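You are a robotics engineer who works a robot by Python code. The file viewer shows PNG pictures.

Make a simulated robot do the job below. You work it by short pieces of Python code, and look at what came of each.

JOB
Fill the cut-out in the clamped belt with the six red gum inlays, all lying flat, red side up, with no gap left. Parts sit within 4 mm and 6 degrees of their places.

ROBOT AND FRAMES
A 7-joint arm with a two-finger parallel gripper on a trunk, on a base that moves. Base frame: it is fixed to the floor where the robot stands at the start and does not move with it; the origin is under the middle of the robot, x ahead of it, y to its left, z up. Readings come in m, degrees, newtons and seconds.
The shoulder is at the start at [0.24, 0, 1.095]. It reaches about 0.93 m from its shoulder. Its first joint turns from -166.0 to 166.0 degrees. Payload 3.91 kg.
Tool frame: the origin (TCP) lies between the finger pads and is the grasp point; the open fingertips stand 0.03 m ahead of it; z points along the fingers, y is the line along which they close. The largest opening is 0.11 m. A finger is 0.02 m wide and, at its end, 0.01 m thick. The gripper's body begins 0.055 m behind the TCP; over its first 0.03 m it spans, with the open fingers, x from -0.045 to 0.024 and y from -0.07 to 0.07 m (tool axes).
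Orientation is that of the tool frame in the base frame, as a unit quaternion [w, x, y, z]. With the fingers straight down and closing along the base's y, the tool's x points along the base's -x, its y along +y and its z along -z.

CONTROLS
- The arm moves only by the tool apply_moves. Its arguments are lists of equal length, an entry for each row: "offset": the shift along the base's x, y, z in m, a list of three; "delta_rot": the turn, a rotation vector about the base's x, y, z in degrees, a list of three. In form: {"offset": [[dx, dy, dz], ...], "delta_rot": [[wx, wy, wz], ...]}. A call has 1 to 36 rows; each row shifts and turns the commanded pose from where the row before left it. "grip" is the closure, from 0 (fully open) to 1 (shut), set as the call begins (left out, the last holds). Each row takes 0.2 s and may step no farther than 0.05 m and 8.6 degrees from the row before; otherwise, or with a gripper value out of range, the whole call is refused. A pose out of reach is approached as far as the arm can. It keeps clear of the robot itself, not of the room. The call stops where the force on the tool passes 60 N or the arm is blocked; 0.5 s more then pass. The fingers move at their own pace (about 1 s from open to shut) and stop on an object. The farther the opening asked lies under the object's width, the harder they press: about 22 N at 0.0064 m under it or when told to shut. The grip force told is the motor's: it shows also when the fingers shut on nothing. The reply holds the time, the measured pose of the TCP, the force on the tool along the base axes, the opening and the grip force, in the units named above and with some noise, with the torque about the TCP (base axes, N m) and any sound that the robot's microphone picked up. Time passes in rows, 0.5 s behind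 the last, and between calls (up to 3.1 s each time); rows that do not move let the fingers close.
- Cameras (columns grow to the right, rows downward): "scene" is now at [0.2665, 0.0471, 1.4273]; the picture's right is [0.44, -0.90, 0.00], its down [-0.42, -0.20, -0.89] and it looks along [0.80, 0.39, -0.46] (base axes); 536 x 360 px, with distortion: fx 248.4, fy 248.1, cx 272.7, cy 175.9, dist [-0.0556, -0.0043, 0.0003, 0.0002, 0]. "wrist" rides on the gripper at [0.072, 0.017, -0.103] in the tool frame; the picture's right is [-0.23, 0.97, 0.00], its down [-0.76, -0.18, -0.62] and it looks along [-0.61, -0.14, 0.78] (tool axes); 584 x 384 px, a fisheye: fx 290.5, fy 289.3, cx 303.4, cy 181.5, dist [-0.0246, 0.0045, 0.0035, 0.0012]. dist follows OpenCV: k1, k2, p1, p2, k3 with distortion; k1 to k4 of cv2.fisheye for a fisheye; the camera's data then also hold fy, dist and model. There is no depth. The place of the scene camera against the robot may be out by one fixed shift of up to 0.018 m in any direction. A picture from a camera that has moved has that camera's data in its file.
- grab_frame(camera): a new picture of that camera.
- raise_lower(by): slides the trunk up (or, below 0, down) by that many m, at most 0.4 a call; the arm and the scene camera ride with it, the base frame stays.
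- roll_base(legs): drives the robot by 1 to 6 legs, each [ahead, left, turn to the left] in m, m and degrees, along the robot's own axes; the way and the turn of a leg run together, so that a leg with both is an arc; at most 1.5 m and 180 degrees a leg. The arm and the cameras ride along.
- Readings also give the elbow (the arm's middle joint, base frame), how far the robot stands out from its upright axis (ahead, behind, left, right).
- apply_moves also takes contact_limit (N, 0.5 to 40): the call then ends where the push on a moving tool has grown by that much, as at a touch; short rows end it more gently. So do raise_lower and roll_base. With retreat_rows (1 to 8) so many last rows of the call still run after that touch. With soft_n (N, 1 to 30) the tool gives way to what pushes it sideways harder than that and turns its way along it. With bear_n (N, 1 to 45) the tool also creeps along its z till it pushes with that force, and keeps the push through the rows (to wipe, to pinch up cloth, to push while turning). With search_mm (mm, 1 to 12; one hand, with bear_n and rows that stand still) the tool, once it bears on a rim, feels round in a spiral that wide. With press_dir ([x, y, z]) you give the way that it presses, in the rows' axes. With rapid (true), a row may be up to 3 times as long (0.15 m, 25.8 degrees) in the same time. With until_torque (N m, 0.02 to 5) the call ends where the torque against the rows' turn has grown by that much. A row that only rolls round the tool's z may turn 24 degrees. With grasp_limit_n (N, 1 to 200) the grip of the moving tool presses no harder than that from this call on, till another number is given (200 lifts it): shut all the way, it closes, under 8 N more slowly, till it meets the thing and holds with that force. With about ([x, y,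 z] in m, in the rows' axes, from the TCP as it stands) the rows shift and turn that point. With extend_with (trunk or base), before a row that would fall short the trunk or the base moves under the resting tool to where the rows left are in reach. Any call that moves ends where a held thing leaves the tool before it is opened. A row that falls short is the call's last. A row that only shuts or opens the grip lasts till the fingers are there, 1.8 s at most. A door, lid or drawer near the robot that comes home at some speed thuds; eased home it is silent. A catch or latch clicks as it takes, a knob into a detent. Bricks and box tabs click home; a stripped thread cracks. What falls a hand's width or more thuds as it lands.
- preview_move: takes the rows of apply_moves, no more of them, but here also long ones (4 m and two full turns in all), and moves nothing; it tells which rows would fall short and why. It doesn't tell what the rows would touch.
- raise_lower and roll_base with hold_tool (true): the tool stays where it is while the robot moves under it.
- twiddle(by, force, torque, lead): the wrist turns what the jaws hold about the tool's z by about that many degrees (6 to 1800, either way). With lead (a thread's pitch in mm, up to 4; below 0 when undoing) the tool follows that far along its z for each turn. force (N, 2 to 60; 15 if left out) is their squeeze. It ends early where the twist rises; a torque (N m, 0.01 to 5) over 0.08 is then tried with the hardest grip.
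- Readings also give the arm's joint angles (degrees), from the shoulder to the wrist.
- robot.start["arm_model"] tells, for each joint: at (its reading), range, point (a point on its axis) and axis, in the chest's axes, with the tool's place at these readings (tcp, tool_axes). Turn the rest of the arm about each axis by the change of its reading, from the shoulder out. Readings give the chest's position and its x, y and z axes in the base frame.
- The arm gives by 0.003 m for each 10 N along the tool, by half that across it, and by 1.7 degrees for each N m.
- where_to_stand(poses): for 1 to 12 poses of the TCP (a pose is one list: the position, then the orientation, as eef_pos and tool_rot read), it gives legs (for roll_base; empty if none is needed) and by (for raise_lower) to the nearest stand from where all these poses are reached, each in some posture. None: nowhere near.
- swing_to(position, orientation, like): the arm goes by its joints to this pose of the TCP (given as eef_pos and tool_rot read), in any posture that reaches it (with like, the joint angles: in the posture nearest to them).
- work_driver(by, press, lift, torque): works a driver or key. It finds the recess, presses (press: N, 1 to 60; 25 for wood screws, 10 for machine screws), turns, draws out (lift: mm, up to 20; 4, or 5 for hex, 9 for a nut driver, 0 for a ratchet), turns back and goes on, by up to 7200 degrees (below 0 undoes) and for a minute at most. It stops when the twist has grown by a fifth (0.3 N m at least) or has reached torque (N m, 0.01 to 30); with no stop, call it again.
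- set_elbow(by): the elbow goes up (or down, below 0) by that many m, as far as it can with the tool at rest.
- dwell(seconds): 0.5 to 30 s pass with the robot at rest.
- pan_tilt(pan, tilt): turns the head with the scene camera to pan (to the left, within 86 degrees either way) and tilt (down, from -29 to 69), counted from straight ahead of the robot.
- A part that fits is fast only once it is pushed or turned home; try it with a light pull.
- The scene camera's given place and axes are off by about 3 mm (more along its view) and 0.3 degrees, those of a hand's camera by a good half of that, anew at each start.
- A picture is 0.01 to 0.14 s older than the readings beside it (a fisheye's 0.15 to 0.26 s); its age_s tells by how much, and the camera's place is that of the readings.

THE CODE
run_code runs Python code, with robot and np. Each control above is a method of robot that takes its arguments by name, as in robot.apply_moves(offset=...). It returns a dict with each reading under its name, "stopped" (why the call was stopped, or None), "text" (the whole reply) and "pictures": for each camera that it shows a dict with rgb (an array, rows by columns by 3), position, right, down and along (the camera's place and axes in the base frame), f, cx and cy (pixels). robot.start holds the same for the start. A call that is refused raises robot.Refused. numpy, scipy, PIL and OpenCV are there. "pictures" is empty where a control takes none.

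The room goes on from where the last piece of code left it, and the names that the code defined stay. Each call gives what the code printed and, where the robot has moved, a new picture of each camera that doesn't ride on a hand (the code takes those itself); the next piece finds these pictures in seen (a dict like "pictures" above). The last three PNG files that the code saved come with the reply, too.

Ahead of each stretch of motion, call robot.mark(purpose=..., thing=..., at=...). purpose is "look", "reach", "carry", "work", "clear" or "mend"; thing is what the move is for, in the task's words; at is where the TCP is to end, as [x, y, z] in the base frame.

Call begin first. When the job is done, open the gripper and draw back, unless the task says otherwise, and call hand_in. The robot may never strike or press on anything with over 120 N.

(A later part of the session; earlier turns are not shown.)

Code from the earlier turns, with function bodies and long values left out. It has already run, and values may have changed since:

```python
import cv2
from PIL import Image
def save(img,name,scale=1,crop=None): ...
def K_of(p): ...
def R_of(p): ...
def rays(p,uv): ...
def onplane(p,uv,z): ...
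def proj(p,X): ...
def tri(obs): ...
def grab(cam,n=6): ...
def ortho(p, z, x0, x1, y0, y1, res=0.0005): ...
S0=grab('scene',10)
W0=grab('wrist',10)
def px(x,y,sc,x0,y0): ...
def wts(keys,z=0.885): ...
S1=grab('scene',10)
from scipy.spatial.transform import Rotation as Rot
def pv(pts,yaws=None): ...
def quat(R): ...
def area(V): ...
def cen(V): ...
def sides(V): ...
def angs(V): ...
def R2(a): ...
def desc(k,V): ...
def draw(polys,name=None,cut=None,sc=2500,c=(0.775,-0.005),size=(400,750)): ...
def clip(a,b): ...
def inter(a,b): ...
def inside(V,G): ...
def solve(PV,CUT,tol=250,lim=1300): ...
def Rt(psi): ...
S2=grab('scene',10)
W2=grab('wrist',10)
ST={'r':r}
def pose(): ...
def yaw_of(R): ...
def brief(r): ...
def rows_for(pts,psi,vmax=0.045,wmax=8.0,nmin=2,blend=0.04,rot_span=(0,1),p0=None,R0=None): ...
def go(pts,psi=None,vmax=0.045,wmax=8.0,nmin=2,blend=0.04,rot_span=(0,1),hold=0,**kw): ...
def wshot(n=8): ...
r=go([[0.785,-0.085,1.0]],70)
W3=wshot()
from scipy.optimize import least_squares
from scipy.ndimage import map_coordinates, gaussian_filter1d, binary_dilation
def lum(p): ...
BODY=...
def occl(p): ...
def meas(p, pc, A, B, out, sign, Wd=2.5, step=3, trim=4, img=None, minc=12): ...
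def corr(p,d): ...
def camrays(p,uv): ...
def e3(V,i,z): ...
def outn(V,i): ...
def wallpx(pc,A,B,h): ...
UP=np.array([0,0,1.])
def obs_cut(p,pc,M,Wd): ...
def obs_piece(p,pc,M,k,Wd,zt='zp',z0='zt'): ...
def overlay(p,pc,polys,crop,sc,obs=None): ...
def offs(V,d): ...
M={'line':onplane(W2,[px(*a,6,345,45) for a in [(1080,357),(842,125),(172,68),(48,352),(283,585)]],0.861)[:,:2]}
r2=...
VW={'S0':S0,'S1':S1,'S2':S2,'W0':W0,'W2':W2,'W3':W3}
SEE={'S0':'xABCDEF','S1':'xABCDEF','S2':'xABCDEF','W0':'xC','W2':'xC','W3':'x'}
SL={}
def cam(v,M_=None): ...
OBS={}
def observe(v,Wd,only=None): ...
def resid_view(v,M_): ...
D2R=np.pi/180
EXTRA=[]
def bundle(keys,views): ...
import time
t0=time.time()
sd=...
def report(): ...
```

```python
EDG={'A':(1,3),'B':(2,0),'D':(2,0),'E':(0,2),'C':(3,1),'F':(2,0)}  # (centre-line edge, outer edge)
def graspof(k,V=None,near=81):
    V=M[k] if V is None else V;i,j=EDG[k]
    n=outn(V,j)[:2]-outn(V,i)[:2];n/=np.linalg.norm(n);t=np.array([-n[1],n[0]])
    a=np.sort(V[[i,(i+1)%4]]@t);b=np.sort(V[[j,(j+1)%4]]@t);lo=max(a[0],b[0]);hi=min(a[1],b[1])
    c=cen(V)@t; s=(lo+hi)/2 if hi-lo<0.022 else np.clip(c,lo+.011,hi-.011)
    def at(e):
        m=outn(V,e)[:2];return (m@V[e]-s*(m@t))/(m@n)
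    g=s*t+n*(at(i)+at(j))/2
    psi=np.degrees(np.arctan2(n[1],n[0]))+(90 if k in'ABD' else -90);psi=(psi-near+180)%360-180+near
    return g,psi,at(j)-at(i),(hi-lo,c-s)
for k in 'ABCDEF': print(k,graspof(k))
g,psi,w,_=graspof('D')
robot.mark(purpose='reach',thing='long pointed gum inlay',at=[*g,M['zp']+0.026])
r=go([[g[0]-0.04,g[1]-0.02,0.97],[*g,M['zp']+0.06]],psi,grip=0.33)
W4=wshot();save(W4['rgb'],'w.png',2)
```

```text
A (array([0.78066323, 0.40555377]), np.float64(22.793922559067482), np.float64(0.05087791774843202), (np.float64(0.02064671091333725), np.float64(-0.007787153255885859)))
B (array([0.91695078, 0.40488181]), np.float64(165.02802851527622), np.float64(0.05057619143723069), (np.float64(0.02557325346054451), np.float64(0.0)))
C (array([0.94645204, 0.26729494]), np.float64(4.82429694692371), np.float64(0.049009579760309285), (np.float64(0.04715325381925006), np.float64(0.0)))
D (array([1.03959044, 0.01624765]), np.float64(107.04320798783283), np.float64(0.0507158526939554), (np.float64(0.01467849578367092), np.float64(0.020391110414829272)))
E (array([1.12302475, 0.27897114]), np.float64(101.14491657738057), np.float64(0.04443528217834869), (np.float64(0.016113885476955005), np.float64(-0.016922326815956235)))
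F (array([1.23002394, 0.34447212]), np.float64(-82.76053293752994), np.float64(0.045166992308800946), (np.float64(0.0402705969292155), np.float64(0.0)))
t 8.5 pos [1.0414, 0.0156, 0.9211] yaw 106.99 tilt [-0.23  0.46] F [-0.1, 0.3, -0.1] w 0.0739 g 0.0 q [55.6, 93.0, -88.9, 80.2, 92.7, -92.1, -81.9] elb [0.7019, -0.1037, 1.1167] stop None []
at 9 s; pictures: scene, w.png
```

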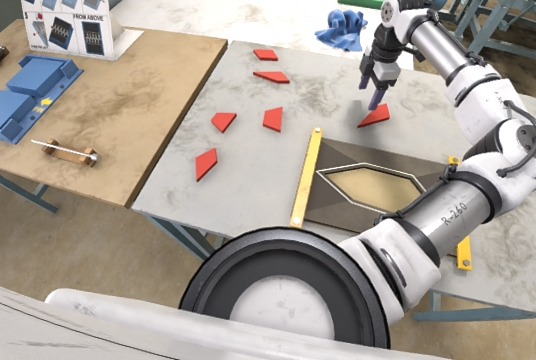

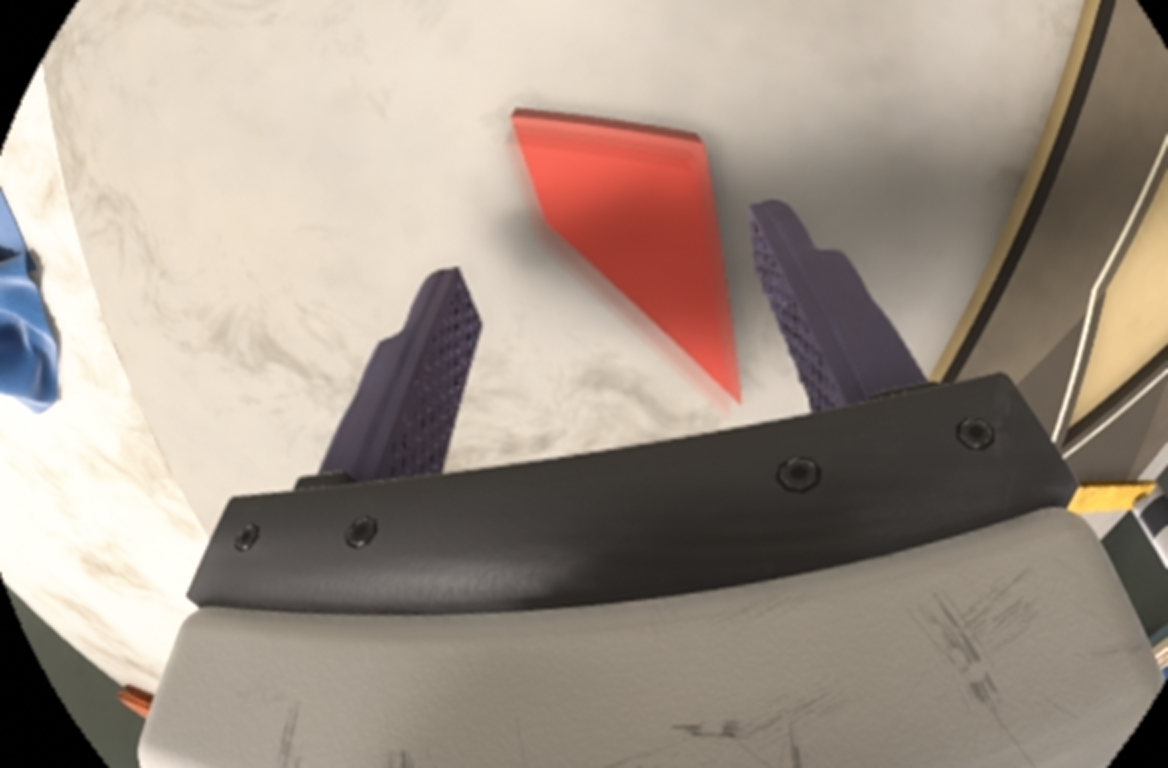

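```python
def wshot(n=8):
    for _ in range(25): x=robot.grab_frame(camera='wrist')
    q=grab('wrist',n);q['r']={k:v for k,v in ST['r'].items() if k!='pictures'};print('shot sd %.2f'%q['sd'],q['position'].round(4),q['psd'].round(5),x['text'][:60]);return q
print(W4['position'],W4['psd'],W4['sd'],W4['along'])
W4=wshot();print(W4['along'])
VW['W4']=W4;SEE['W4']='xD';M['vW4']=np.zeros(6)
for Wd in (5,2,1.5):
    observe('W4',Wd)
    sd=bundle(['line','cut','zl','zb','zf','zp','zt','dw','ds']+list('ABCDEF'),list(VW))
report()
Image.fromarray(overlay(W4,cam('W4'),[(M['cut'],M['zb'],(0,255,0)),(M['D'],M['zp'],(0,255,0))],(190,30,584,240),4,OBS['W4'])).save('o2.png')
save(W4['rgb'],'f1.png',8,(190,115,260,185));save(W4['rgb'],'f2.png',8,(360,85,430,155))
```

```text
[ 1.0468375 -0.05715    1.0237375] [6.95970545e-05 1.00000000e-04 6.95970545e-05] 13.359959695322877 [-0.0485125  0.62065   -0.7825125]
shot sd 3.14 [ 1.0468 -0.0572  1.0237] [0. 0. 0.] taken
[-0.0484  0.6209 -0.7823]
{'zl': (np.float64(0.8683), np.float64(0.002)), 'zb': (np.float64(0.8676), np.float64(0.002)), 'zf': (np.float64(0.8605), np.float64(0.002)), 'zp': (np.float64(0.8628), np.float64(0.0022)), 'zt': (np.float64(0.8519), np.float64(0.0022))}
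dw [1.28 1.04 1.05] [-0.17 -0.2   0.16] 
ds [ 9.07 -2.14 -0.81] [-0.11 -0.12 -0.05] 
vS0 [-0.39  0.61  0.12] [-0.02 -0.04  0.1 ] 0.11
vS1 [ 0.74 -0.84 -0.01] [0.02 0.02 0.01] 0.15
vS2 [-0.09  0.1  -0.02] [-0.01 -0.01 -0.02] 0.12
vW0 [0.01 0.4  0.2 ] [-0.07  0.09 -0.13] 0.25
vW2 [-0.22  1.29 -1.35] [-0.    0.02 -0.33] 0.1
vW3 [ 0.07 -0.1   0.08] [ 0.01 -0.03  0.04] 0.09
vW4 [-0.03  0.01  0.  ] [-0.02  0.01 -0.  ] 0.09
A 2744 [53.9 66.6 69.7 41.1] [ 69.1 113.6  47.4 129.9]
B 2466 [25.1 55.8 72.5 55.9] [112.7 117.6  64.1  65.6]
C 3309 [52.  47.1 54.2 88.1] [ 67.2 115.2 110.3  67.3]
D 3468 [ 36.3  99.5 100.9  55.4] [ 66.4 150.7  30.5 112.4]
E 2702 [88.6 83.7 33.8 48.7] [109.7  31.6 151.7  67. ]
F 2881 [67.2 51.9 60.6 50.2] [113.2  59.3 122.1  65.3]
cut 19008 [ 90.9 150.5  55.5  72.6 110.1 104.6] [ 59.2 152.2 110.4 114.8 131.3 152.1]
line off [8.87, 9.03, 8.99, 9.08, 9.22, 9.05]
at 9 s; pictures: o2.png, f1.png, f2.png
```

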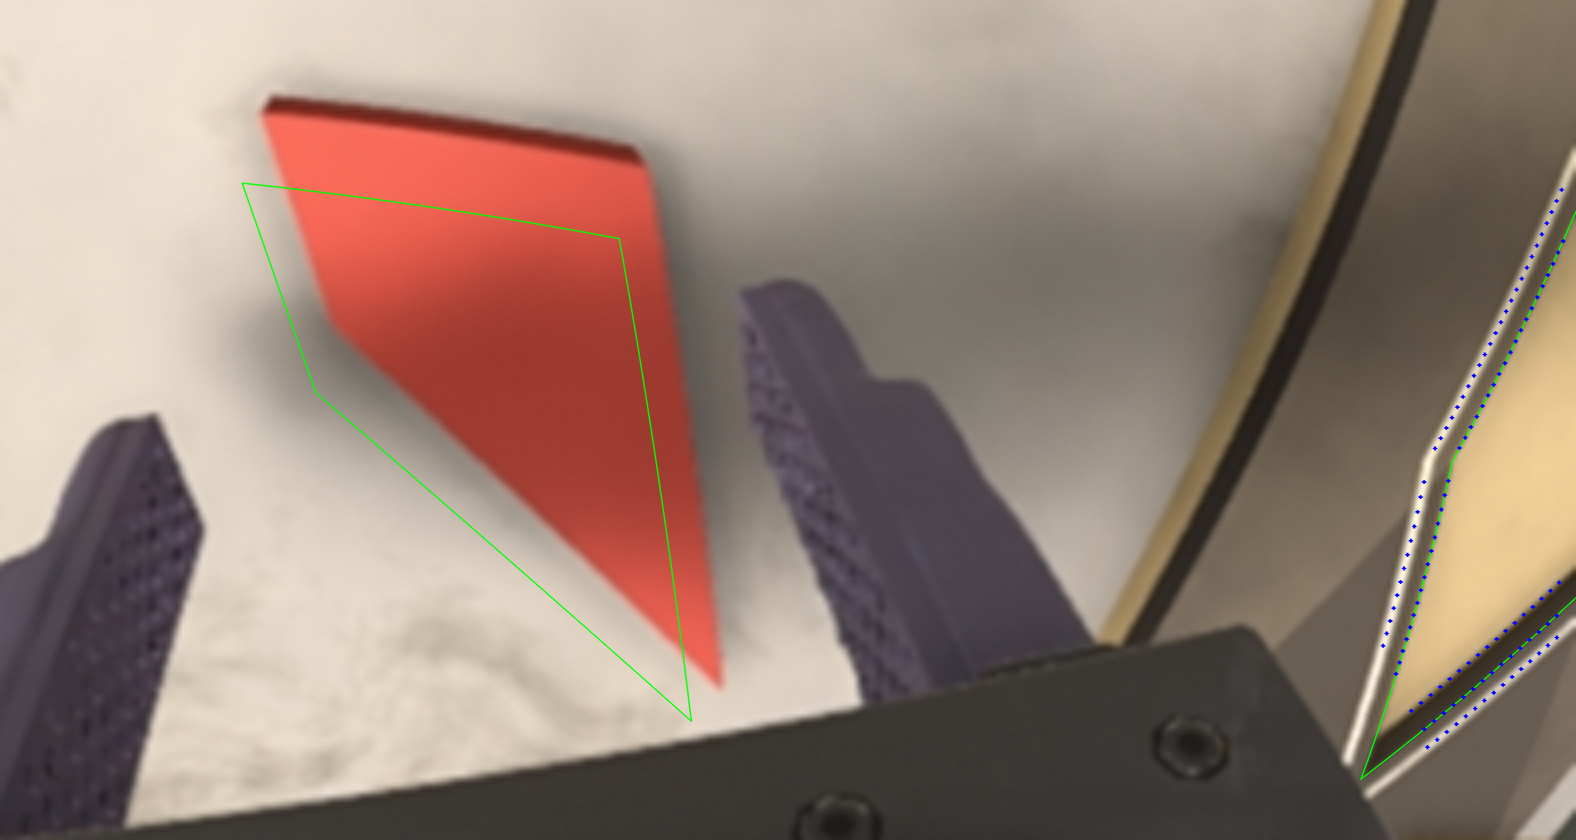

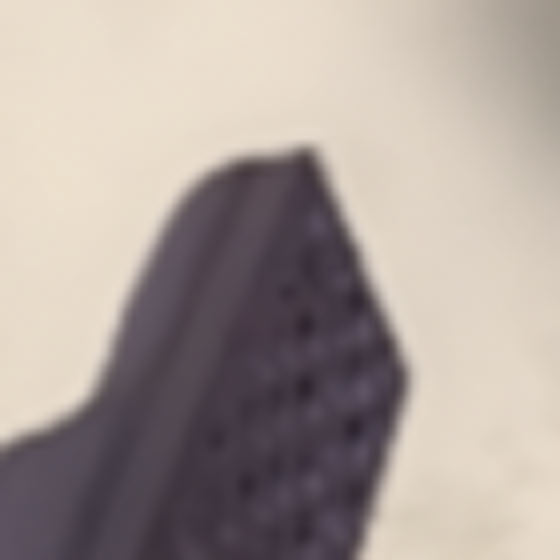

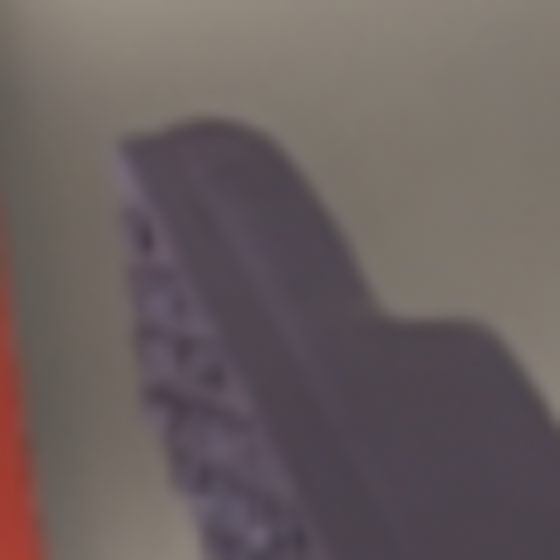

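```python
SL.update(S0=20,S1=20,W0=20,W2=6,S2=3)
uvD=[px(*a,4,190,30) for a in [(262,112),(333,326),(722,690),(648,165)]]
M['D']=onplane(cam('W4'),uvD,M['zp'])[:,:2];desc('D',M['D'])
observe('W4',2)
for it in range(2):
    sd=bundle(['line','cut','zl','zb','zf','zp','zt','dw','ds']+list('ABCDEF'),list(VW))
    for v in VW: observe(v,1.5)
report()
Image.fromarray(overlay(W4,cam('W4'),[(M['cut'],M['zb'],(0,255,0)),(M['D'],M['zp'],(0,255,0))],(190,30,584,240),4,OBS['W4'])).save('o2.png')
def toolpose(W):
    r=W['r'];w,x,y,z=r['tool_rot'];return np.array(r['eef_pos']),Rot.from_quat([x,y,z,w]).as_matrix()
W0['r']=robot.start
for W_ in (W0,W3,W4):
    p_,R_=toolpose(W_);print(R_.T@(W_['position']-p_),(R_.T@R_of(W_)).T.round(4).tolist())
p_,R_=toolpose(W0);TC=R_.T@(W0['position']-p_);RC=R_.T@R_of(W0)
CT={k:W0[k] for k in('f','fy','cx','cy','dist','model','rgb')};CT['position']=TC;CT['right'],CT['down'],CT['along']=RC.T
for c in (CT,corr(CT,M['dw'])):
    print(onplane(c,[px(313,144,8,190,115),px(411,375,8,190,115),px(116,140,8,360,85)],0.03))
    print(onplane(c,[px(399,282,2,0,0),px(425,337,2,0,0),px(817,195,2,0,0)],0.03))
save(W3['rgb'],'f1.png',8,(165,125,235,195));save(W2['rgb'],'f2.png',8,(390,80,460,150))
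```

```text
D 3560 [ 35.4 103.1 104.7  55.1] [ 67.6 151.2  29.5 111.7]
{'zl': (np.float64(0.8667), np.float64(0.0024)), 'zb': (np.float64(0.8661), np.float64(0.0024)), 'zf': (np.float64(0.8589), np.float64(0.0024)), 'zp': (np.float64(0.8634), np.float64(0.0025)), 'zt': (np.float64(0.8527), np.float64(0.0025))}
dw [-0.19  0.24 -0.59] [ 0.02 -0.39 -0.21] 
ds [-3.9  -2.11 11.47] [-0.11  1.5   0.16] 
vS0 [-3.23 -1.03 -1.28] [-0.53 -0.06 -0.51] 0.15
vS1 [-0.47 -3.6  -8.05] [-0.15 -0.24  0.34] 0.14
vS2 [0.05 0.09 0.3 ] [-0.    0.22  0.03] 0.21
vW0 [1.51 0.74 1.56] [-0.2  -0.08  0.4 ] 0.26
vW2 [ 1.62  4.53 -1.65] [-0.09 -0.5  -0.17] 0.11
vW3 [-0.   -0.46  0.19] [ 0.07 -0.07  0.07] 0.13
vW4 [-0.05  0.33 -0.15] [-0.06  0.06 -0.08] 0.15
A 2358 [44.5 64.9 63.4 40.4] [ 73.4 114.8  46.7 125.1]
B 2422 [26.2 53.9 73.6 54.2] [113.8 118.3  63.4  64.5]
C 3195 [51.3 46.2 53.1 86.8] [ 66.3 116.4 109.5  67.8]
D 3584 [ 35.9 103.6 105.4  55.4] [ 66.9 151.6  29.3 112.2]
E 2643 [84.  80.6 38.2 50.5] [116.3  32.2 151.3  60.2]
F 2765 [65.6 49.6 59.6 48.7] [111.3  61.3 120.4  66.9]
cut 19116 [ 90.3 150.9  56.1  73.1 111.5 103.1] [ 59.8 152.2 110.3 114.8 130.9 152. ]
line off [8.68, 9.0, 9.01, 9.27, 9.4, 9.03]
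[ 0.07233586  0.01785536 -0.1024    ] [[-0.2268, 0.9739, 0.0003], [-0.7629, -0.1775, -0.6217], [-0.6055, -0.1412, 0.7833]]
[ 0.07269367  0.01580903 -0.10288574] [[-0.2254, 0.9743, -0.0016], [-0.7632, -0.1776, -0.6213], [-0.6056, -0.1389, 0.7835]]
[ 0.07135779  0.01701504 -0.1023441 ] [[-0.2273, 0.9738, -0.0002], [-0.7597, -0.1775, -0.6256], [-0.6092, -0.1421, 0.7802]]
[[ 0.01126897 -0.03698309  0.03      ]
 [-0.00800302 -0.03689219  0.03      ]
 [ 0.01137907  0.03972434  0.03      ]]
[[ 0.01095523 -0.05529262  0.03      ]
 [-0.00836371 -0.05543559  0.03      ]
 [ 0.01108805  0.05788181  0.03      ]]
[[ 0.01142792 -0.03854728  0.03      ]
 [-0.00794874 -0.0384639   0.03      ]
 [ 0.01169466  0.03858671  0.03      ]]
[[ 0.01107451 -0.05705511  0.03      ]
 [-0.00836948 -0.05720242  0.03      ]
 [ 0.01144022  0.05674964  0.03      ]]
at 9 s; pictures: o2.png, f1.png, f2.png
```

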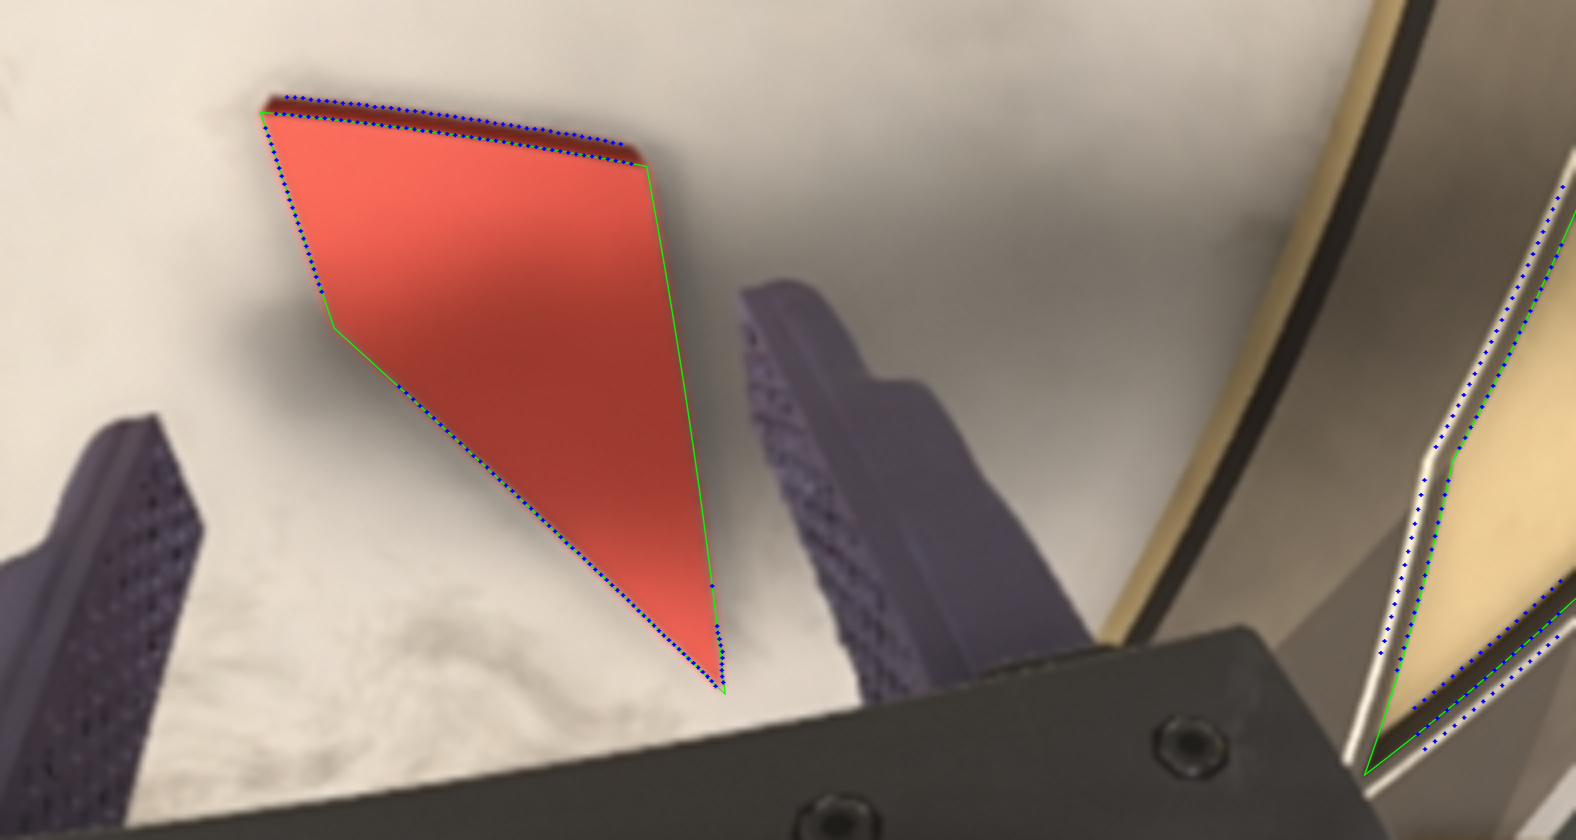

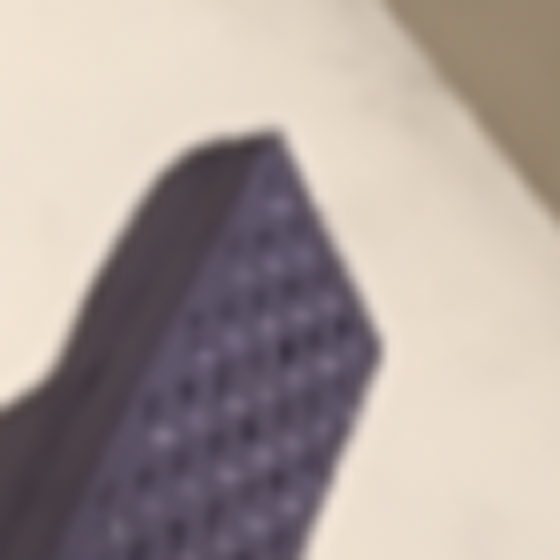

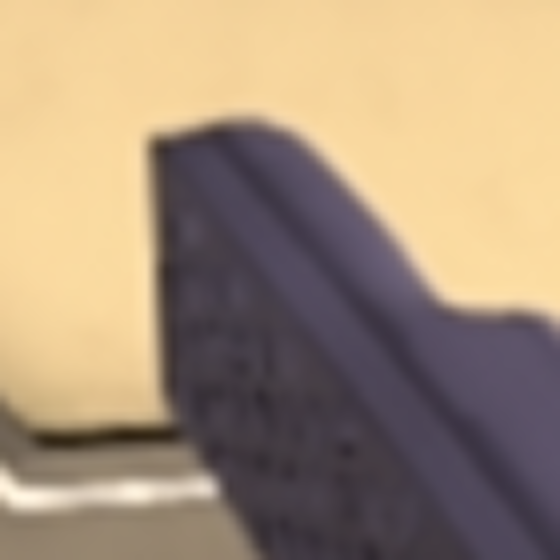

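```python
S4=grab('scene',8)
print(S4['position'],S4['along'],S2['position'],S2['along'])
c=(310,70,410,150)
a=[cv2.resize(np.ascontiguousarray(S['rgb'][c[1]:c[3],c[0]:c[2]]),None,fx=7,fy=7,interpolation=cv2.INTER_CUBIC) for S in(S2,S4)]
Image.fromarray(np.hstack(a)).save('c.png')
save(np.clip(128+2*(S4['rgbf']-S2['rgbf']),0,255).astype(np.uint8),'d.png',2)
def tool_from(W):
    R=R_of(W)@RC.T;return W['position']-R@TC,R
for W_ in(W2,W3,W4):
    p_,R_=tool_from(W_);print(p_,yaw_of(R_),R_[:,2])
```

```text
[0.4712 0.1847 1.373 ] [ 0.4904  0.0912 -0.8667] [0.4711 0.1848 1.3739] [ 0.4902  0.091  -0.8669]
[ 0.6738999  -0.19066197  1.10244352] 0.36658512860415726 [-4.75686819e-04  1.27108455e-03 -9.99999079e-01]
[ 0.78532678 -0.08451092  1.00105572] 70.13099112327293 [ 4.81679314e-04 -2.65619565e-03 -9.99996356e-01]
[1.04187921 0.01728408 0.92140163] -253.0383432561125 [-8.77180861e-03  8.38204611e-04 -9.99961176e-01]
at 9 s; pictures: c.png, d.png
```

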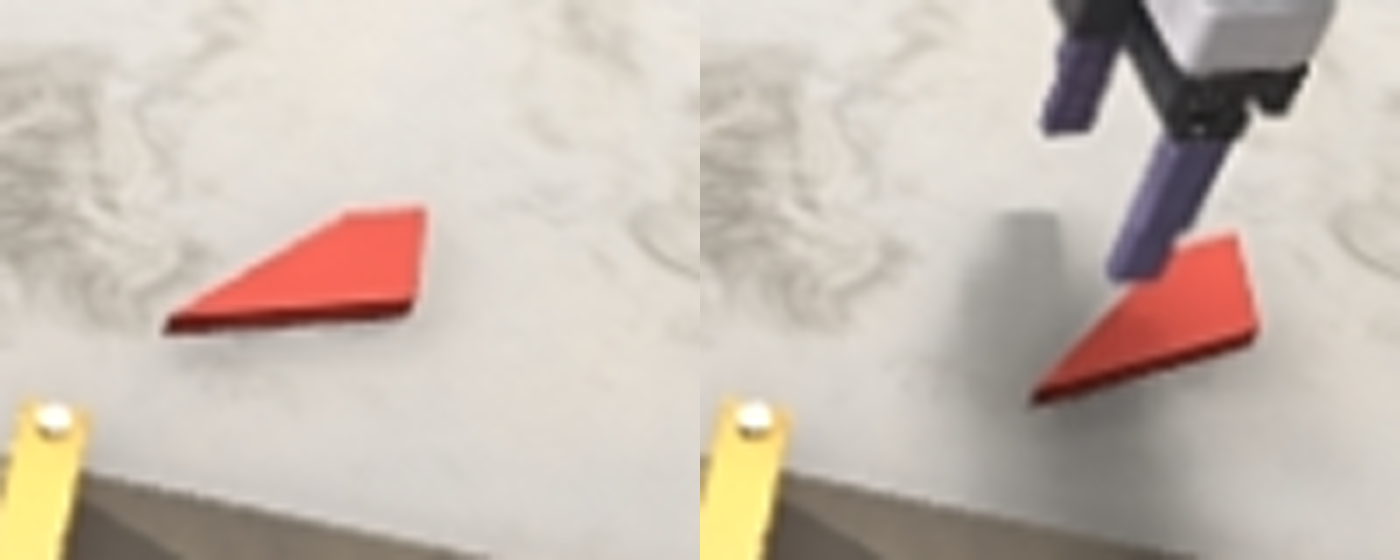

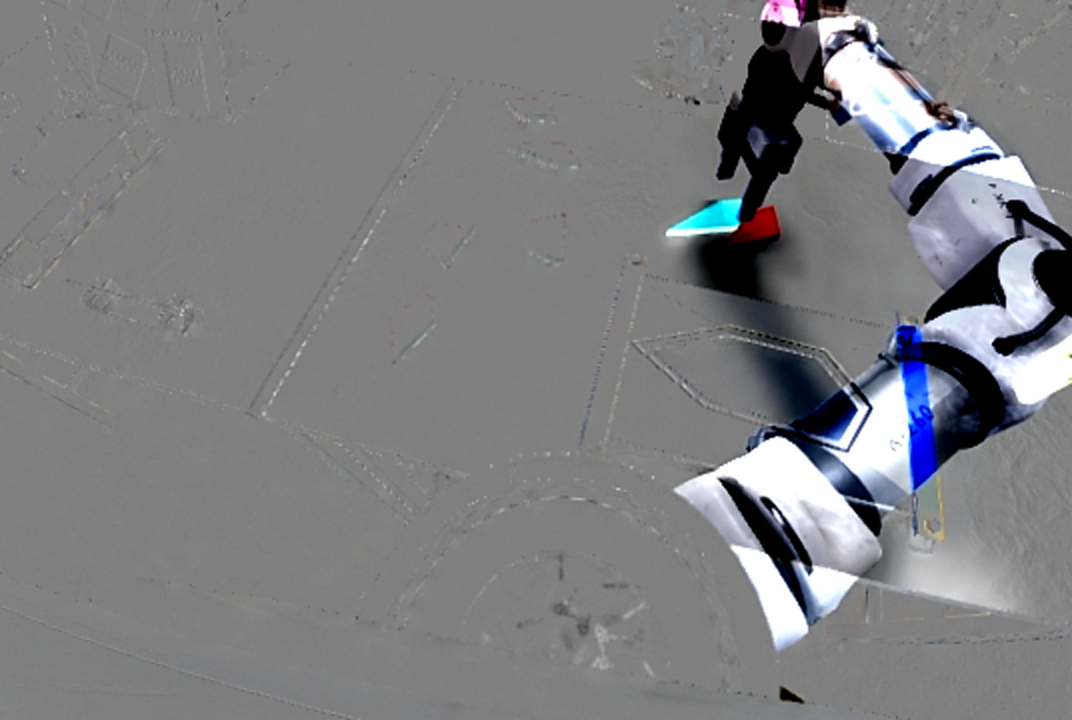

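```python
W5=wshot();S5=grab('scene',8)
print(np.abs(S5['rgbf']-S4['rgbf']).max())
save(W5['rgb'],'w.png',2)
```

```text
shot sd 2.34 [ 1.0468 -0.0572  1.0237] [0. 0. 0.] taken
2.125
at 9 s; pictures: w.png
```

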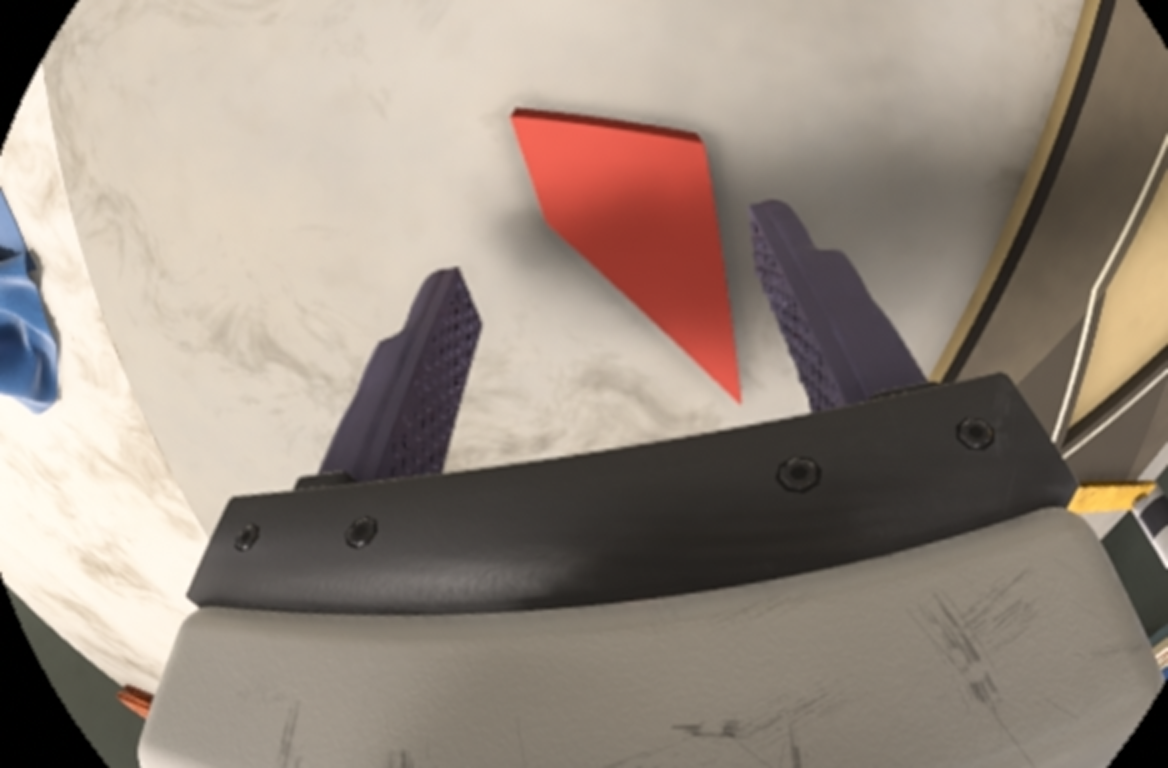

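```python
r=robot.dwell(seconds=0.8);ST['r']=r;brief(r);print(r['text'])
def wshot(n=8):
    q=grab('wrist',n);q['r']={k:v for k,v in ST['r'].items() if k!='pictures'};p_,R_=tool_from(q)
    print('shot sd %.2f'%q['sd'],'tool from cam',p_.round(4),round((yaw_of(R_)+90)%360-90,2),np.degrees(R_[:2,2]).round(2));return q
W5=wshot();S5=grab('scene',8)
save(W5['rgb'],'w.png',2)
c=(310,70,410,150)
a=[cv2.resize(np.ascontiguousarray(S['rgb'][c[1]:c[3],c[0]:c[2]]),None,fx=7,fy=7,interpolation=cv2.INTER_CUBIC) for S in(S4,S5)]
Image.fromarray(np.hstack(a)).save('c.png')
```

```text
t 9.4 pos [1.0415, 0.0156, 0.9211] yaw 106.93 tilt [-0.05  0.32] F [0.0, 0.0, -0.6] w 0.0739 g 0.1 q [55.7, 92.9, -88.8, 80.1, 92.8, -92.1, -81.9] elb [0.7023, -0.1049, 1.1139] stop None [('mean force', [0.08, -0.11, 0.42])]
t: 9.4
eef_pos: [1.0415, 0.0156, 0.9211]
tool_rot: [0.002, 0.803, -0.595, -0.002]
force: [0.0, 0.0, -0.6]
mean force: [0.08, -0.11, 0.42]
wrist_torque: [0.0, 0.01, 0.0]
gripper_width: 0.0739
grip_force: 0.1
joint angles: [55.7, 92.9, -88.8, 80.1, 92.8, -92.1, -81.9]
elbow: [0.7023, -0.1049, 1.1139]
trunk travel left (down, up): [-0.61, 0.072]
robot x, y, heading: [0.2287, 0.1726, 0.4]
stands out: [0.874, 0.34, 0.34, 0.341]
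chest position: [0.3668, 0.1703, 1.0948]
chest axes: [[1.0, 0.0077, 0.0], [-0.0077, 1.0, 0.0], [0.0, 0.0, 1.0]]
head pan, tilt: [10.1, 60.1]
shot sd 2.14 tool from cam [1.0426 0.0174 0.9224] 106.91 [-0.38  0.02]
at 9 s; pictures: scene, w.png, c.png
```

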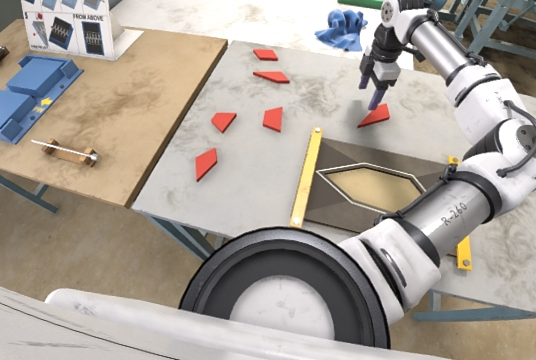

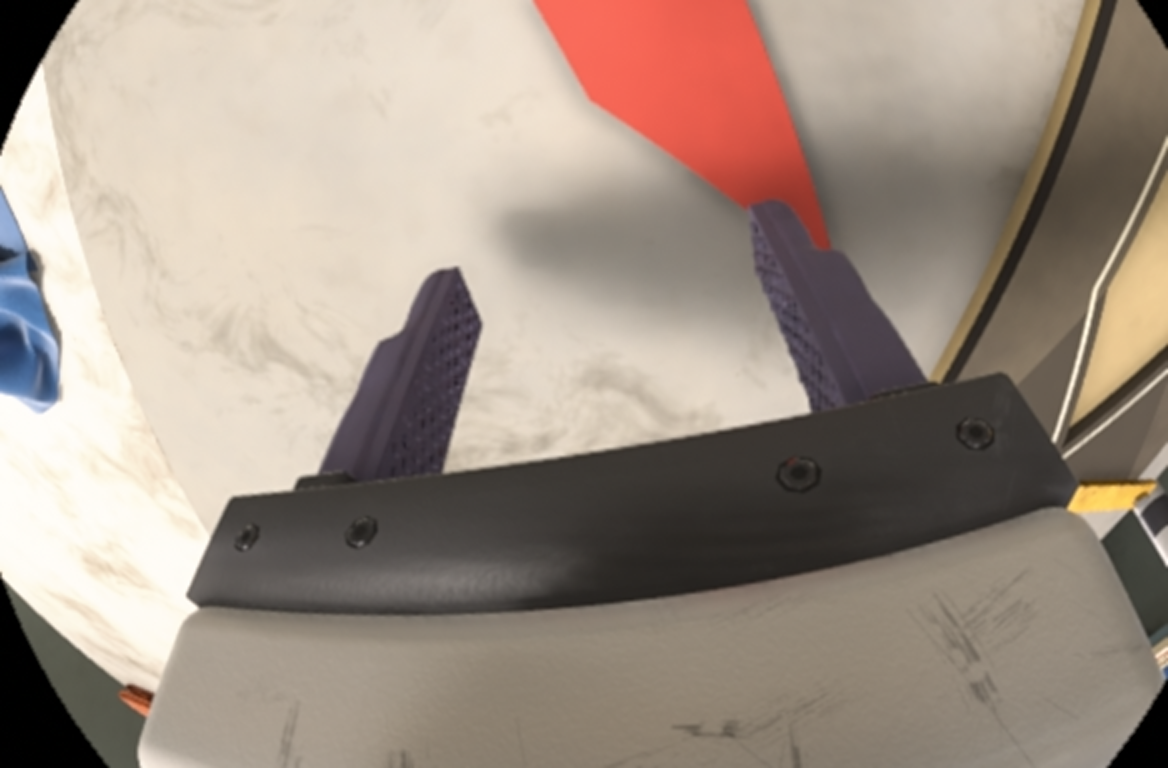

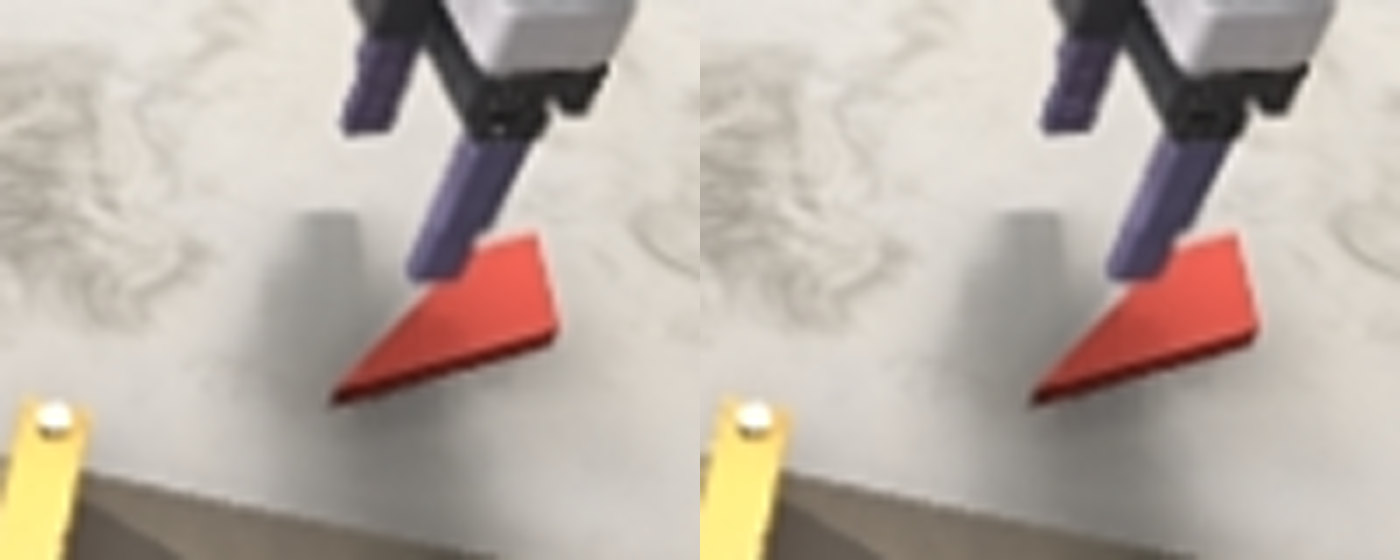

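```python
TC=np.array([0.0721,0.0169,-0.1028])
RC=Rot.from_matrix([toolpose(W_)[1].T@R_of(W_) for W_ in (W0,W3,W4,W5)]).mean().as_matrix()
CT['position']=TC;CT['right'],CT['down'],CT['along']=RC.T
def fuse(W):
    if 'fused' in W: return W
    p_,R_=toolpose(W);W['raw']=(W['position'].copy(),R_of(W))
    R=Rot.from_matrix([R_@RC,R_of(W)]).mean().as_matrix()
    W['position']=(W['position']+p_+R@RC.T@TC)/2;W['right'],W['down'],W['along']=R.T;W['fused']=1;return W
for W_ in (W0,W3,W4,W5): fuse(W_)
_ws=wshot
def wshot(n=8): return fuse(_ws(n))
def poly(M_,k):
    if '@' not in k: return M_[k]
    V=M_[k[0]];c=C0[k[0]];d=M_[k];a=d[2]/0.05
    return (V-c)@np.array([[np.cos(a),np.sin(a)],[-np.sin(a),np.cos(a)]])+c+d[:2]
def setstate(k,Vt,idx=None):
    idx=list(range(4)) if idx is None else idx
    V=M[k[0]][idx];a=V-V.mean(0);b=Vt-Vt.mean(0)
    th=np.arctan2((a[:,0]*b[:,1]-a[:,1]*b[:,0]).sum(),(a*b).sum());M[k]=np.array([0,0,th*.05])
    M[k][:2]=Vt.mean(0)-poly(M,k)[idx].mean(0)
def resid_view(v,M_):
    pc=cam(v,M_);R=np.stack([pc['right'],pc['down'],pc['along']],1);o=pc['position'];out=[]
    for k,i,z,uv,d in OBS[v]:
        A,B=e3(poly(M_,k),i,M_[z]);a=A-o;b=B-o
        n=np.array([a[1]*b[2]-a[2]*b[1],a[2]*b[0]-a[0]*b[2],a[0]*b[1]-a[1]*b[0]]);n/=np.sqrt(n@n);out.append(d@(R.T@n)*pc['f'])
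    return out
def red(p):
    if 'RG' not in p: p['RG']=p['rgbf'][...,0]-p['rgbf'][...,1]
    return p['RG']
def obs_piece(p,pc,M,k,Wd,zt='zp',z0='zt'):
    o=[];V=poly(M,k);fi=p['model']=='fisheye'
    for i in range(4):
        A,B=e3(V,i,M[zt]);n=outn(V,i);wp=wallpx(pc,A,B,M[zt]-M[z0]);tr=6 if fi else 2.5
        if (pc['position']-A)@n<0:
            o.append((k,i,zt,meas(p,pc,A,B,n,-1,Wd,trim=tr,step=2,img=red(p)) if fi else meas(p,pc,A,B,n,1,Wd,trim=tr,step=2)))
        elif wp>(2.5 if fi else 1.6):
            o.append((k,i,zt,meas(p,pc,A,B,UP,1,Wd,minc=6,trim=tr,step=2)))
            A,B=e3(V,i,M[z0]);o.append((k,i,z0,meas(p,pc,A,B,UP,-1,Wd,trim=tr,step=2)))
    return o
# luminance against colour edge
pc=cam('W4')
for i in range(3):
    A,B=e3(M['D'],i,M['zp']);n=outn(M['D'],i)
    print(i,[ (len(u),round(float(np.median((onplane(pc,u,M['zp'])-A)@n))*1e3,2)) for u in (meas(W4,pc,A,B,n,1,2,trim=8,minc=20),meas(W4,pc,A,B,n,-1,2,trim=8,img=red(W4)),meas(W4,pc,A,B,n,1,2,trim=8,img=W4['rgbf'][...,1])) if len(u)])
FO=[(px(313,144,8,190,115),1,-1,.0739),(px(411,375,8,190,115),-1,-1,.0739),(px(116,140,8,360,85),1,1,.0739),(px(278,127,8,165,125),1,-1,.1102),(px(386,350,8,165,125),-1,-1,.1102),(px(148,137,8,390,80),1,1,.1102),(px(162,400,8,390,80),-1,1,.1102)]
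M['fing']=np.array([0.0097,0.0014])
def fres(M_):
    c=corr(CT,M_['dw']);a,b=M_['fing']
    return (proj(c,[[sx*a,sy*(w/2+b),0.03] for _,sx,sy,w in FO])-np.array([f[0] for f in FO])).ravel()/0.5
EXTRA[:]=[fres,lambda M_:((M_['cut']-offs(M_['line'],-0.009))/0.0002).ravel()]
del VW['W4']
for v in VW: M['v'+v]=np.zeros(6)
M['ds']=np.r_[.009,-.002,-.0008,-.1*D2R,-.1*D2R,0];M['zp']=.8625;M['zt']=.852
for k in r2: M[k]=onplane(cam('S2'),proj(S2,np.array([[1.35-v*.0007,0.55-u*.0007,.858] for u,v in r2[k]])),M['zp'])[:,:2]
C0={k:cen(M[k]) for k in r2}
SL.update(S0=3,S1=3,S2=2,W0=2,W2=8,W3=2,W5=1.5,S5=2)
GK=['line','cut','zl','zb','zf','zp','zt','dw','ds','fing']
sd=bundle(GK+list('ABCDEF'),list(VW))
for v in VW: observe(v,1.5)
def addview(v,p,see,sl=1.5): VW[v]=p;SEE[v]=see;M['v'+v]=np.zeros(6);SL[v]=sl
addview('W5',W5,['x','D@1']);addview('S5',S5,['D@1','A','B','C','E','F'],2)
Vt=np.vstack([onplane(cam('S5'),[px(1240-700,231,7,310,70),px(1260-700,324,7,310,70)],M['zp']),onplane(cam('W5'),[px(590,98,2,0,0)],M['zp'])])[:,:2]
setstate('D@1',Vt,[0,3,1])
for Wd in(6,2):
    observe('W5',Wd);observe('S5',1.5)
    OBS['S5']=[o for o in OBS['S5'] if o[0]!='D@1' or o[1] in(2,3)]
    sd=bundle(GK+list('ABCDEF')+['D@1'],list(VW))
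report();print(M['fing'],fres(M).round(1),graspof('D',poly(M,'D@1')))
Image.fromarray(overlay(W5,cam('W5'),[(M['cut'],M['zb'],(0,255,0)),(poly(M,'D@1'),M['zp'],(0,255,0))],(190,0,584,240),4,OBS['W5'])).save('o2.png')
```

```text
0 [(5, -0.06), (14, 0.12), (14, -0.02)]
1 [(32, -0.52), (40, -0.44), (40, -0.49)]
2 [(2, 0.07), (39, 0.08), (19, 0.22)]
{'zl': (np.float64(0.8677), np.float64(0.0011)), 'zb': (np.float64(0.8671), np.float64(0.0011)), 'zf': (np.float64(0.8599), np.float64(0.0011)), 'zp': (np.float64(0.8627), np.float64(0.0012)), 'zt': (np.float64(0.8519), np.float64(0.0012))}
dw [0.11 0.34 0.58] [-0.14 -0.15  0.15] 
ds [ 8.75 -1.88 -1.24] [-0.11 -0.04  0.08] 
vS0 [-0.29  0.39 -0.1 ] [-0.02 -0.03  0.05] 0.11
vS1 [ 0.39 -0.48 -0.18] [0.03 0.02 0.02] 0.15
vS2 [-0.05 -0.04  0.23] [-0.01  0.01 -0.03] 0.12
vW0 [-0.    0.15  0.12] [-0.01 -0.01 -0.05] 0.21
vW2 [ 0.14  2.54 -1.5 ] [ 0.07 -0.13 -0.3 ] 0.09
vW3 [ 0.3  -0.43 -0.12] [ 0.08 -0.08  0.14] 0.1
vW5 [-0.11  0.15  0.07] [-0.06  0.03  0.  ] 0.07
vS5 [ 0.03  0.08 -0.11] [-0.   -0.01  0.01] 0.15
A 2752 [54.8 66.4 69.5 41.3] [ 68.  113.4  47.6 131. ]
B 2534 [26.2 55.6 73.8 56.3] [112.3 118.   64.3  65.3]
C 3356 [52.8 47.  54.6 88.7] [ 66.6 115.9 109.8  67.7]
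D 3511 [ 33.8 104.4 103.6  55.9] [ 66.6 151.8  29.3 112.3]
E 2751 [87.3 84.3 37.9 51. ] [116.4  31.3 151.6  60.7]
F 2880 [67.4 52.1 60.7 50. ] [113.8  58.9 122.2  65.1]
cut 19085 [ 90.9 150.7  55.6  72.8 109.9 104.9] [ 59.4 152.  110.5 114.8 131.3 151.9]
line off [9.0, 9.03, 9.01, 9.07, 9.1, 9.07]
[0.00977866 0.00154436] [-0.1  0.4  0.1  0.8 -0.1 -0.1  0.1  0.   0.  -0.5 -0.  -0.2  0.  -0.4] (array([ 1.02956765, -0.03886357]), np.float64(119.62892366485693), np.float64(0.05114762954968266), (np.float64(0.012102683389189184), np.float64(0.022221395066605587)))
at 9 s; pictures: o2.png
```

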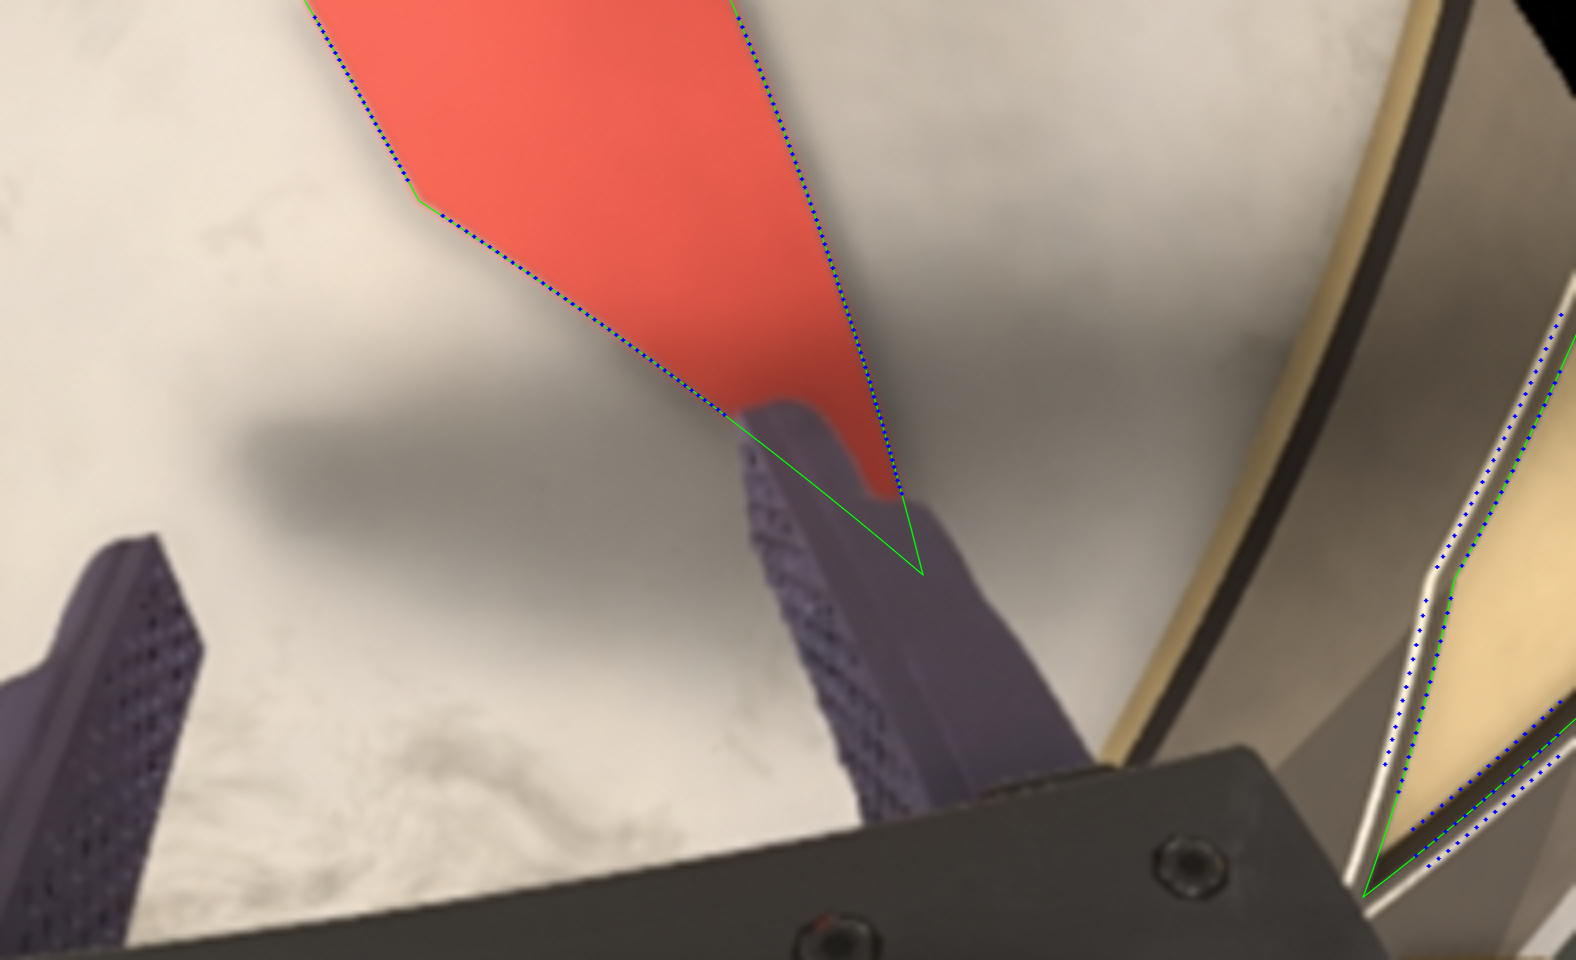

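```python
def tool_est(v):
    c=corr(VW[v],M['v'+v]);R=R_of(c)@RC.T;return c['position']-R@TC,R
def usepose(v):
    ST['p']=tool_est(v);p,R=ST['p'];print('est',v,p.round(4),round((yaw_of(R)+90)%360-90,2),np.degrees(R[:2,2]).round(2))
def go(pts,psi=None,vmax=0.045,wmax=8.0,nmin=2,blend=0.04,rot_span=(0,1),hold=0,pre=0,**kw):
    p0,R0=ST['p']
    off,dr=rows_for(pts,psi,vmax,wmax,nmin,blend,rot_span,p0,R0)
    pe=p0+off.sum(0);Re=Rot.from_rotvec(dr.sum(0),degrees=True).as_matrix()@R0
    off=[[0,0,0]]*pre+off.tolist()+[[0,0,0]]*hold;dr=[[0,0,0]]*pre+dr.tolist()+[[0,0,0]]*hold
    t=robot.preview_move(offset=off,delta_rot=dr)['text']
    if 'every row' not in t: raise RuntimeError('NOT MOVED '+t)
    r=robot.apply_moves(offset=off,delta_rot=dr,**kw);ST['r']=r;brief(r)
    ST['p']=pose() if r['stopped'] else (pe,Re)
    print('   aim',pe.round(4),'read-aim mm',((np.array(r['eef_pos'])-pe)*1e3).round(1));return r
usepose('W5')
g,psi,w,_=graspof('D',poly(M,'D@1'))
g=g+0.002*np.array([np.cos(np.radians(psi)),np.sin(np.radians(psi))])
zg=M['zp']+0.03-0.0045
robot.mark(purpose='reach',thing='long pointed gum inlay',at=[*g,zg])
r=go([[*g,0.914],[*g,zg]],psi,vmax=0.02,blend=0.015,rot_span=(0,0.6),hold=1)
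W6=wshot();save(W6['rgb'],'w.png',2)
addview('W6',W6,['x','D@1'])
for Wd in(5,1.5):
    observe('W6',Wd);sd=bundle(GK+list('ABCDEF')+['D@1'],list(VW))
report();usepose('W6');print(graspof('D',poly(M,'D@1')))
Image.fromarray(overlay(W6,cam('W6'),[(M['cut'],M['zb'],(0,255,0)),(poly(M,'D@1'),M['zp'],(0,255,0))],(190,0,584,240),4,OBS['W6'])).save('o2.png')
```

```text
est W5 [1.0417 0.0165 0.9216] 106.93 [-0.35  0.01]
t 11.0 pos [1.0283, -0.0392, 0.8871] yaw 119.84 tilt [ 0.04 -0.16] F [0.4, 0.2, 0.0] w 0.0739 g 0.0 q [60.7, 90.3, -90.5, 79.4, 90.4, -89.4, -100.6] elb [0.6788, -0.1238, 1.0957] stop None []
   aim [ 1.0286 -0.0371  0.8882] read-aim mm [-0.3 -2.1 -1.1]
shot sd 4.36 tool from cam [ 1.0281 -0.0379  0.8888] 119.79 [0.02 0.08]
{'zl': (np.float64(0.8669), np.float64(0.001)), 'zb': (np.float64(0.8664), np.float64(0.001)), 'zf': (np.float64(0.859), np.float64(0.001)), 'zp': (np.float64(0.8619), np.float64(0.0011)), 'zt': (np.float64(0.851), np.float64(0.0011))}
dw [0.21 0.28 0.14] [-0.19 -0.19  0.16] 
ds [ 7.87 -1.63 -1.29] [-0.11  0.05  0.12] 
vS0 [-0.31  0.33 -0.21] [-0.03 -0.04  0.01] 0.11
vS1 [ 0.38 -0.27 -0.33] [0.02 0.01 0.03] 0.15
vS2 [-0.07 -0.1   0.42] [-0.    0.02 -0.04] 0.12
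vW0 [-0.13 -0.11  0.2 ] [ 0.03 -0.04 -0.06] 0.2
vW2 [-0.08  2.48 -1.59] [ 0.09 -0.2  -0.31] 0.11
vW3 [ 0.07 -0.8   0.13] [ 0.14 -0.11  0.11] 0.12
vW5 [ 0.14 -0.63  0.94] [-0.06 -0.03  0.02] 0.09
vS5 [ 0.07  0.07 -0.19] [-0.   -0.    0.03] 0.15
vW6 [-0.38  1.1  -1.09] [-0.06  0.06  0.01] 0.23
A 2742 [54.5 66.4 69.2 41.4] [ 68.1 113.5  47.5 130.9]
B 2570 [26.9 55.6 74.5 56.4] [112.4 118.   64.4  65.3]
C 3359 [52.8 47.1 54.6 88.7] [ 66.6 115.9 109.8  67.7]
D 3571 [ 34.9 104.2 104.9  55.7] [ 67.  151.7  29.3 112.1]
E 2757 [87.4 84.4 37.9 51. ] [116.3  31.3 151.6  60.8]
F 2886 [67.4 52.1 60.7 50.1] [113.8  58.9 122.1  65.1]
cut 19190 [ 91.1 151.   55.8  73.1 110.3 104.9] [ 59.5 152.  110.5 114.8 131.2 152. ]
line off [8.99, 9.0, 9.01, 9.08, 9.07, 9.04]
est W6 [ 1.0284 -0.0382  0.8895] 119.84 [0.02 0.1 ]
(array([ 1.02974428, -0.03965662]), np.float64(119.44266146330779), np.float64(0.05111391783730879), (np.float64(0.013601353198870014), np.float64(0.022160543437727775)))
at 11 s; pictures: scene, w.png, o2.png
```

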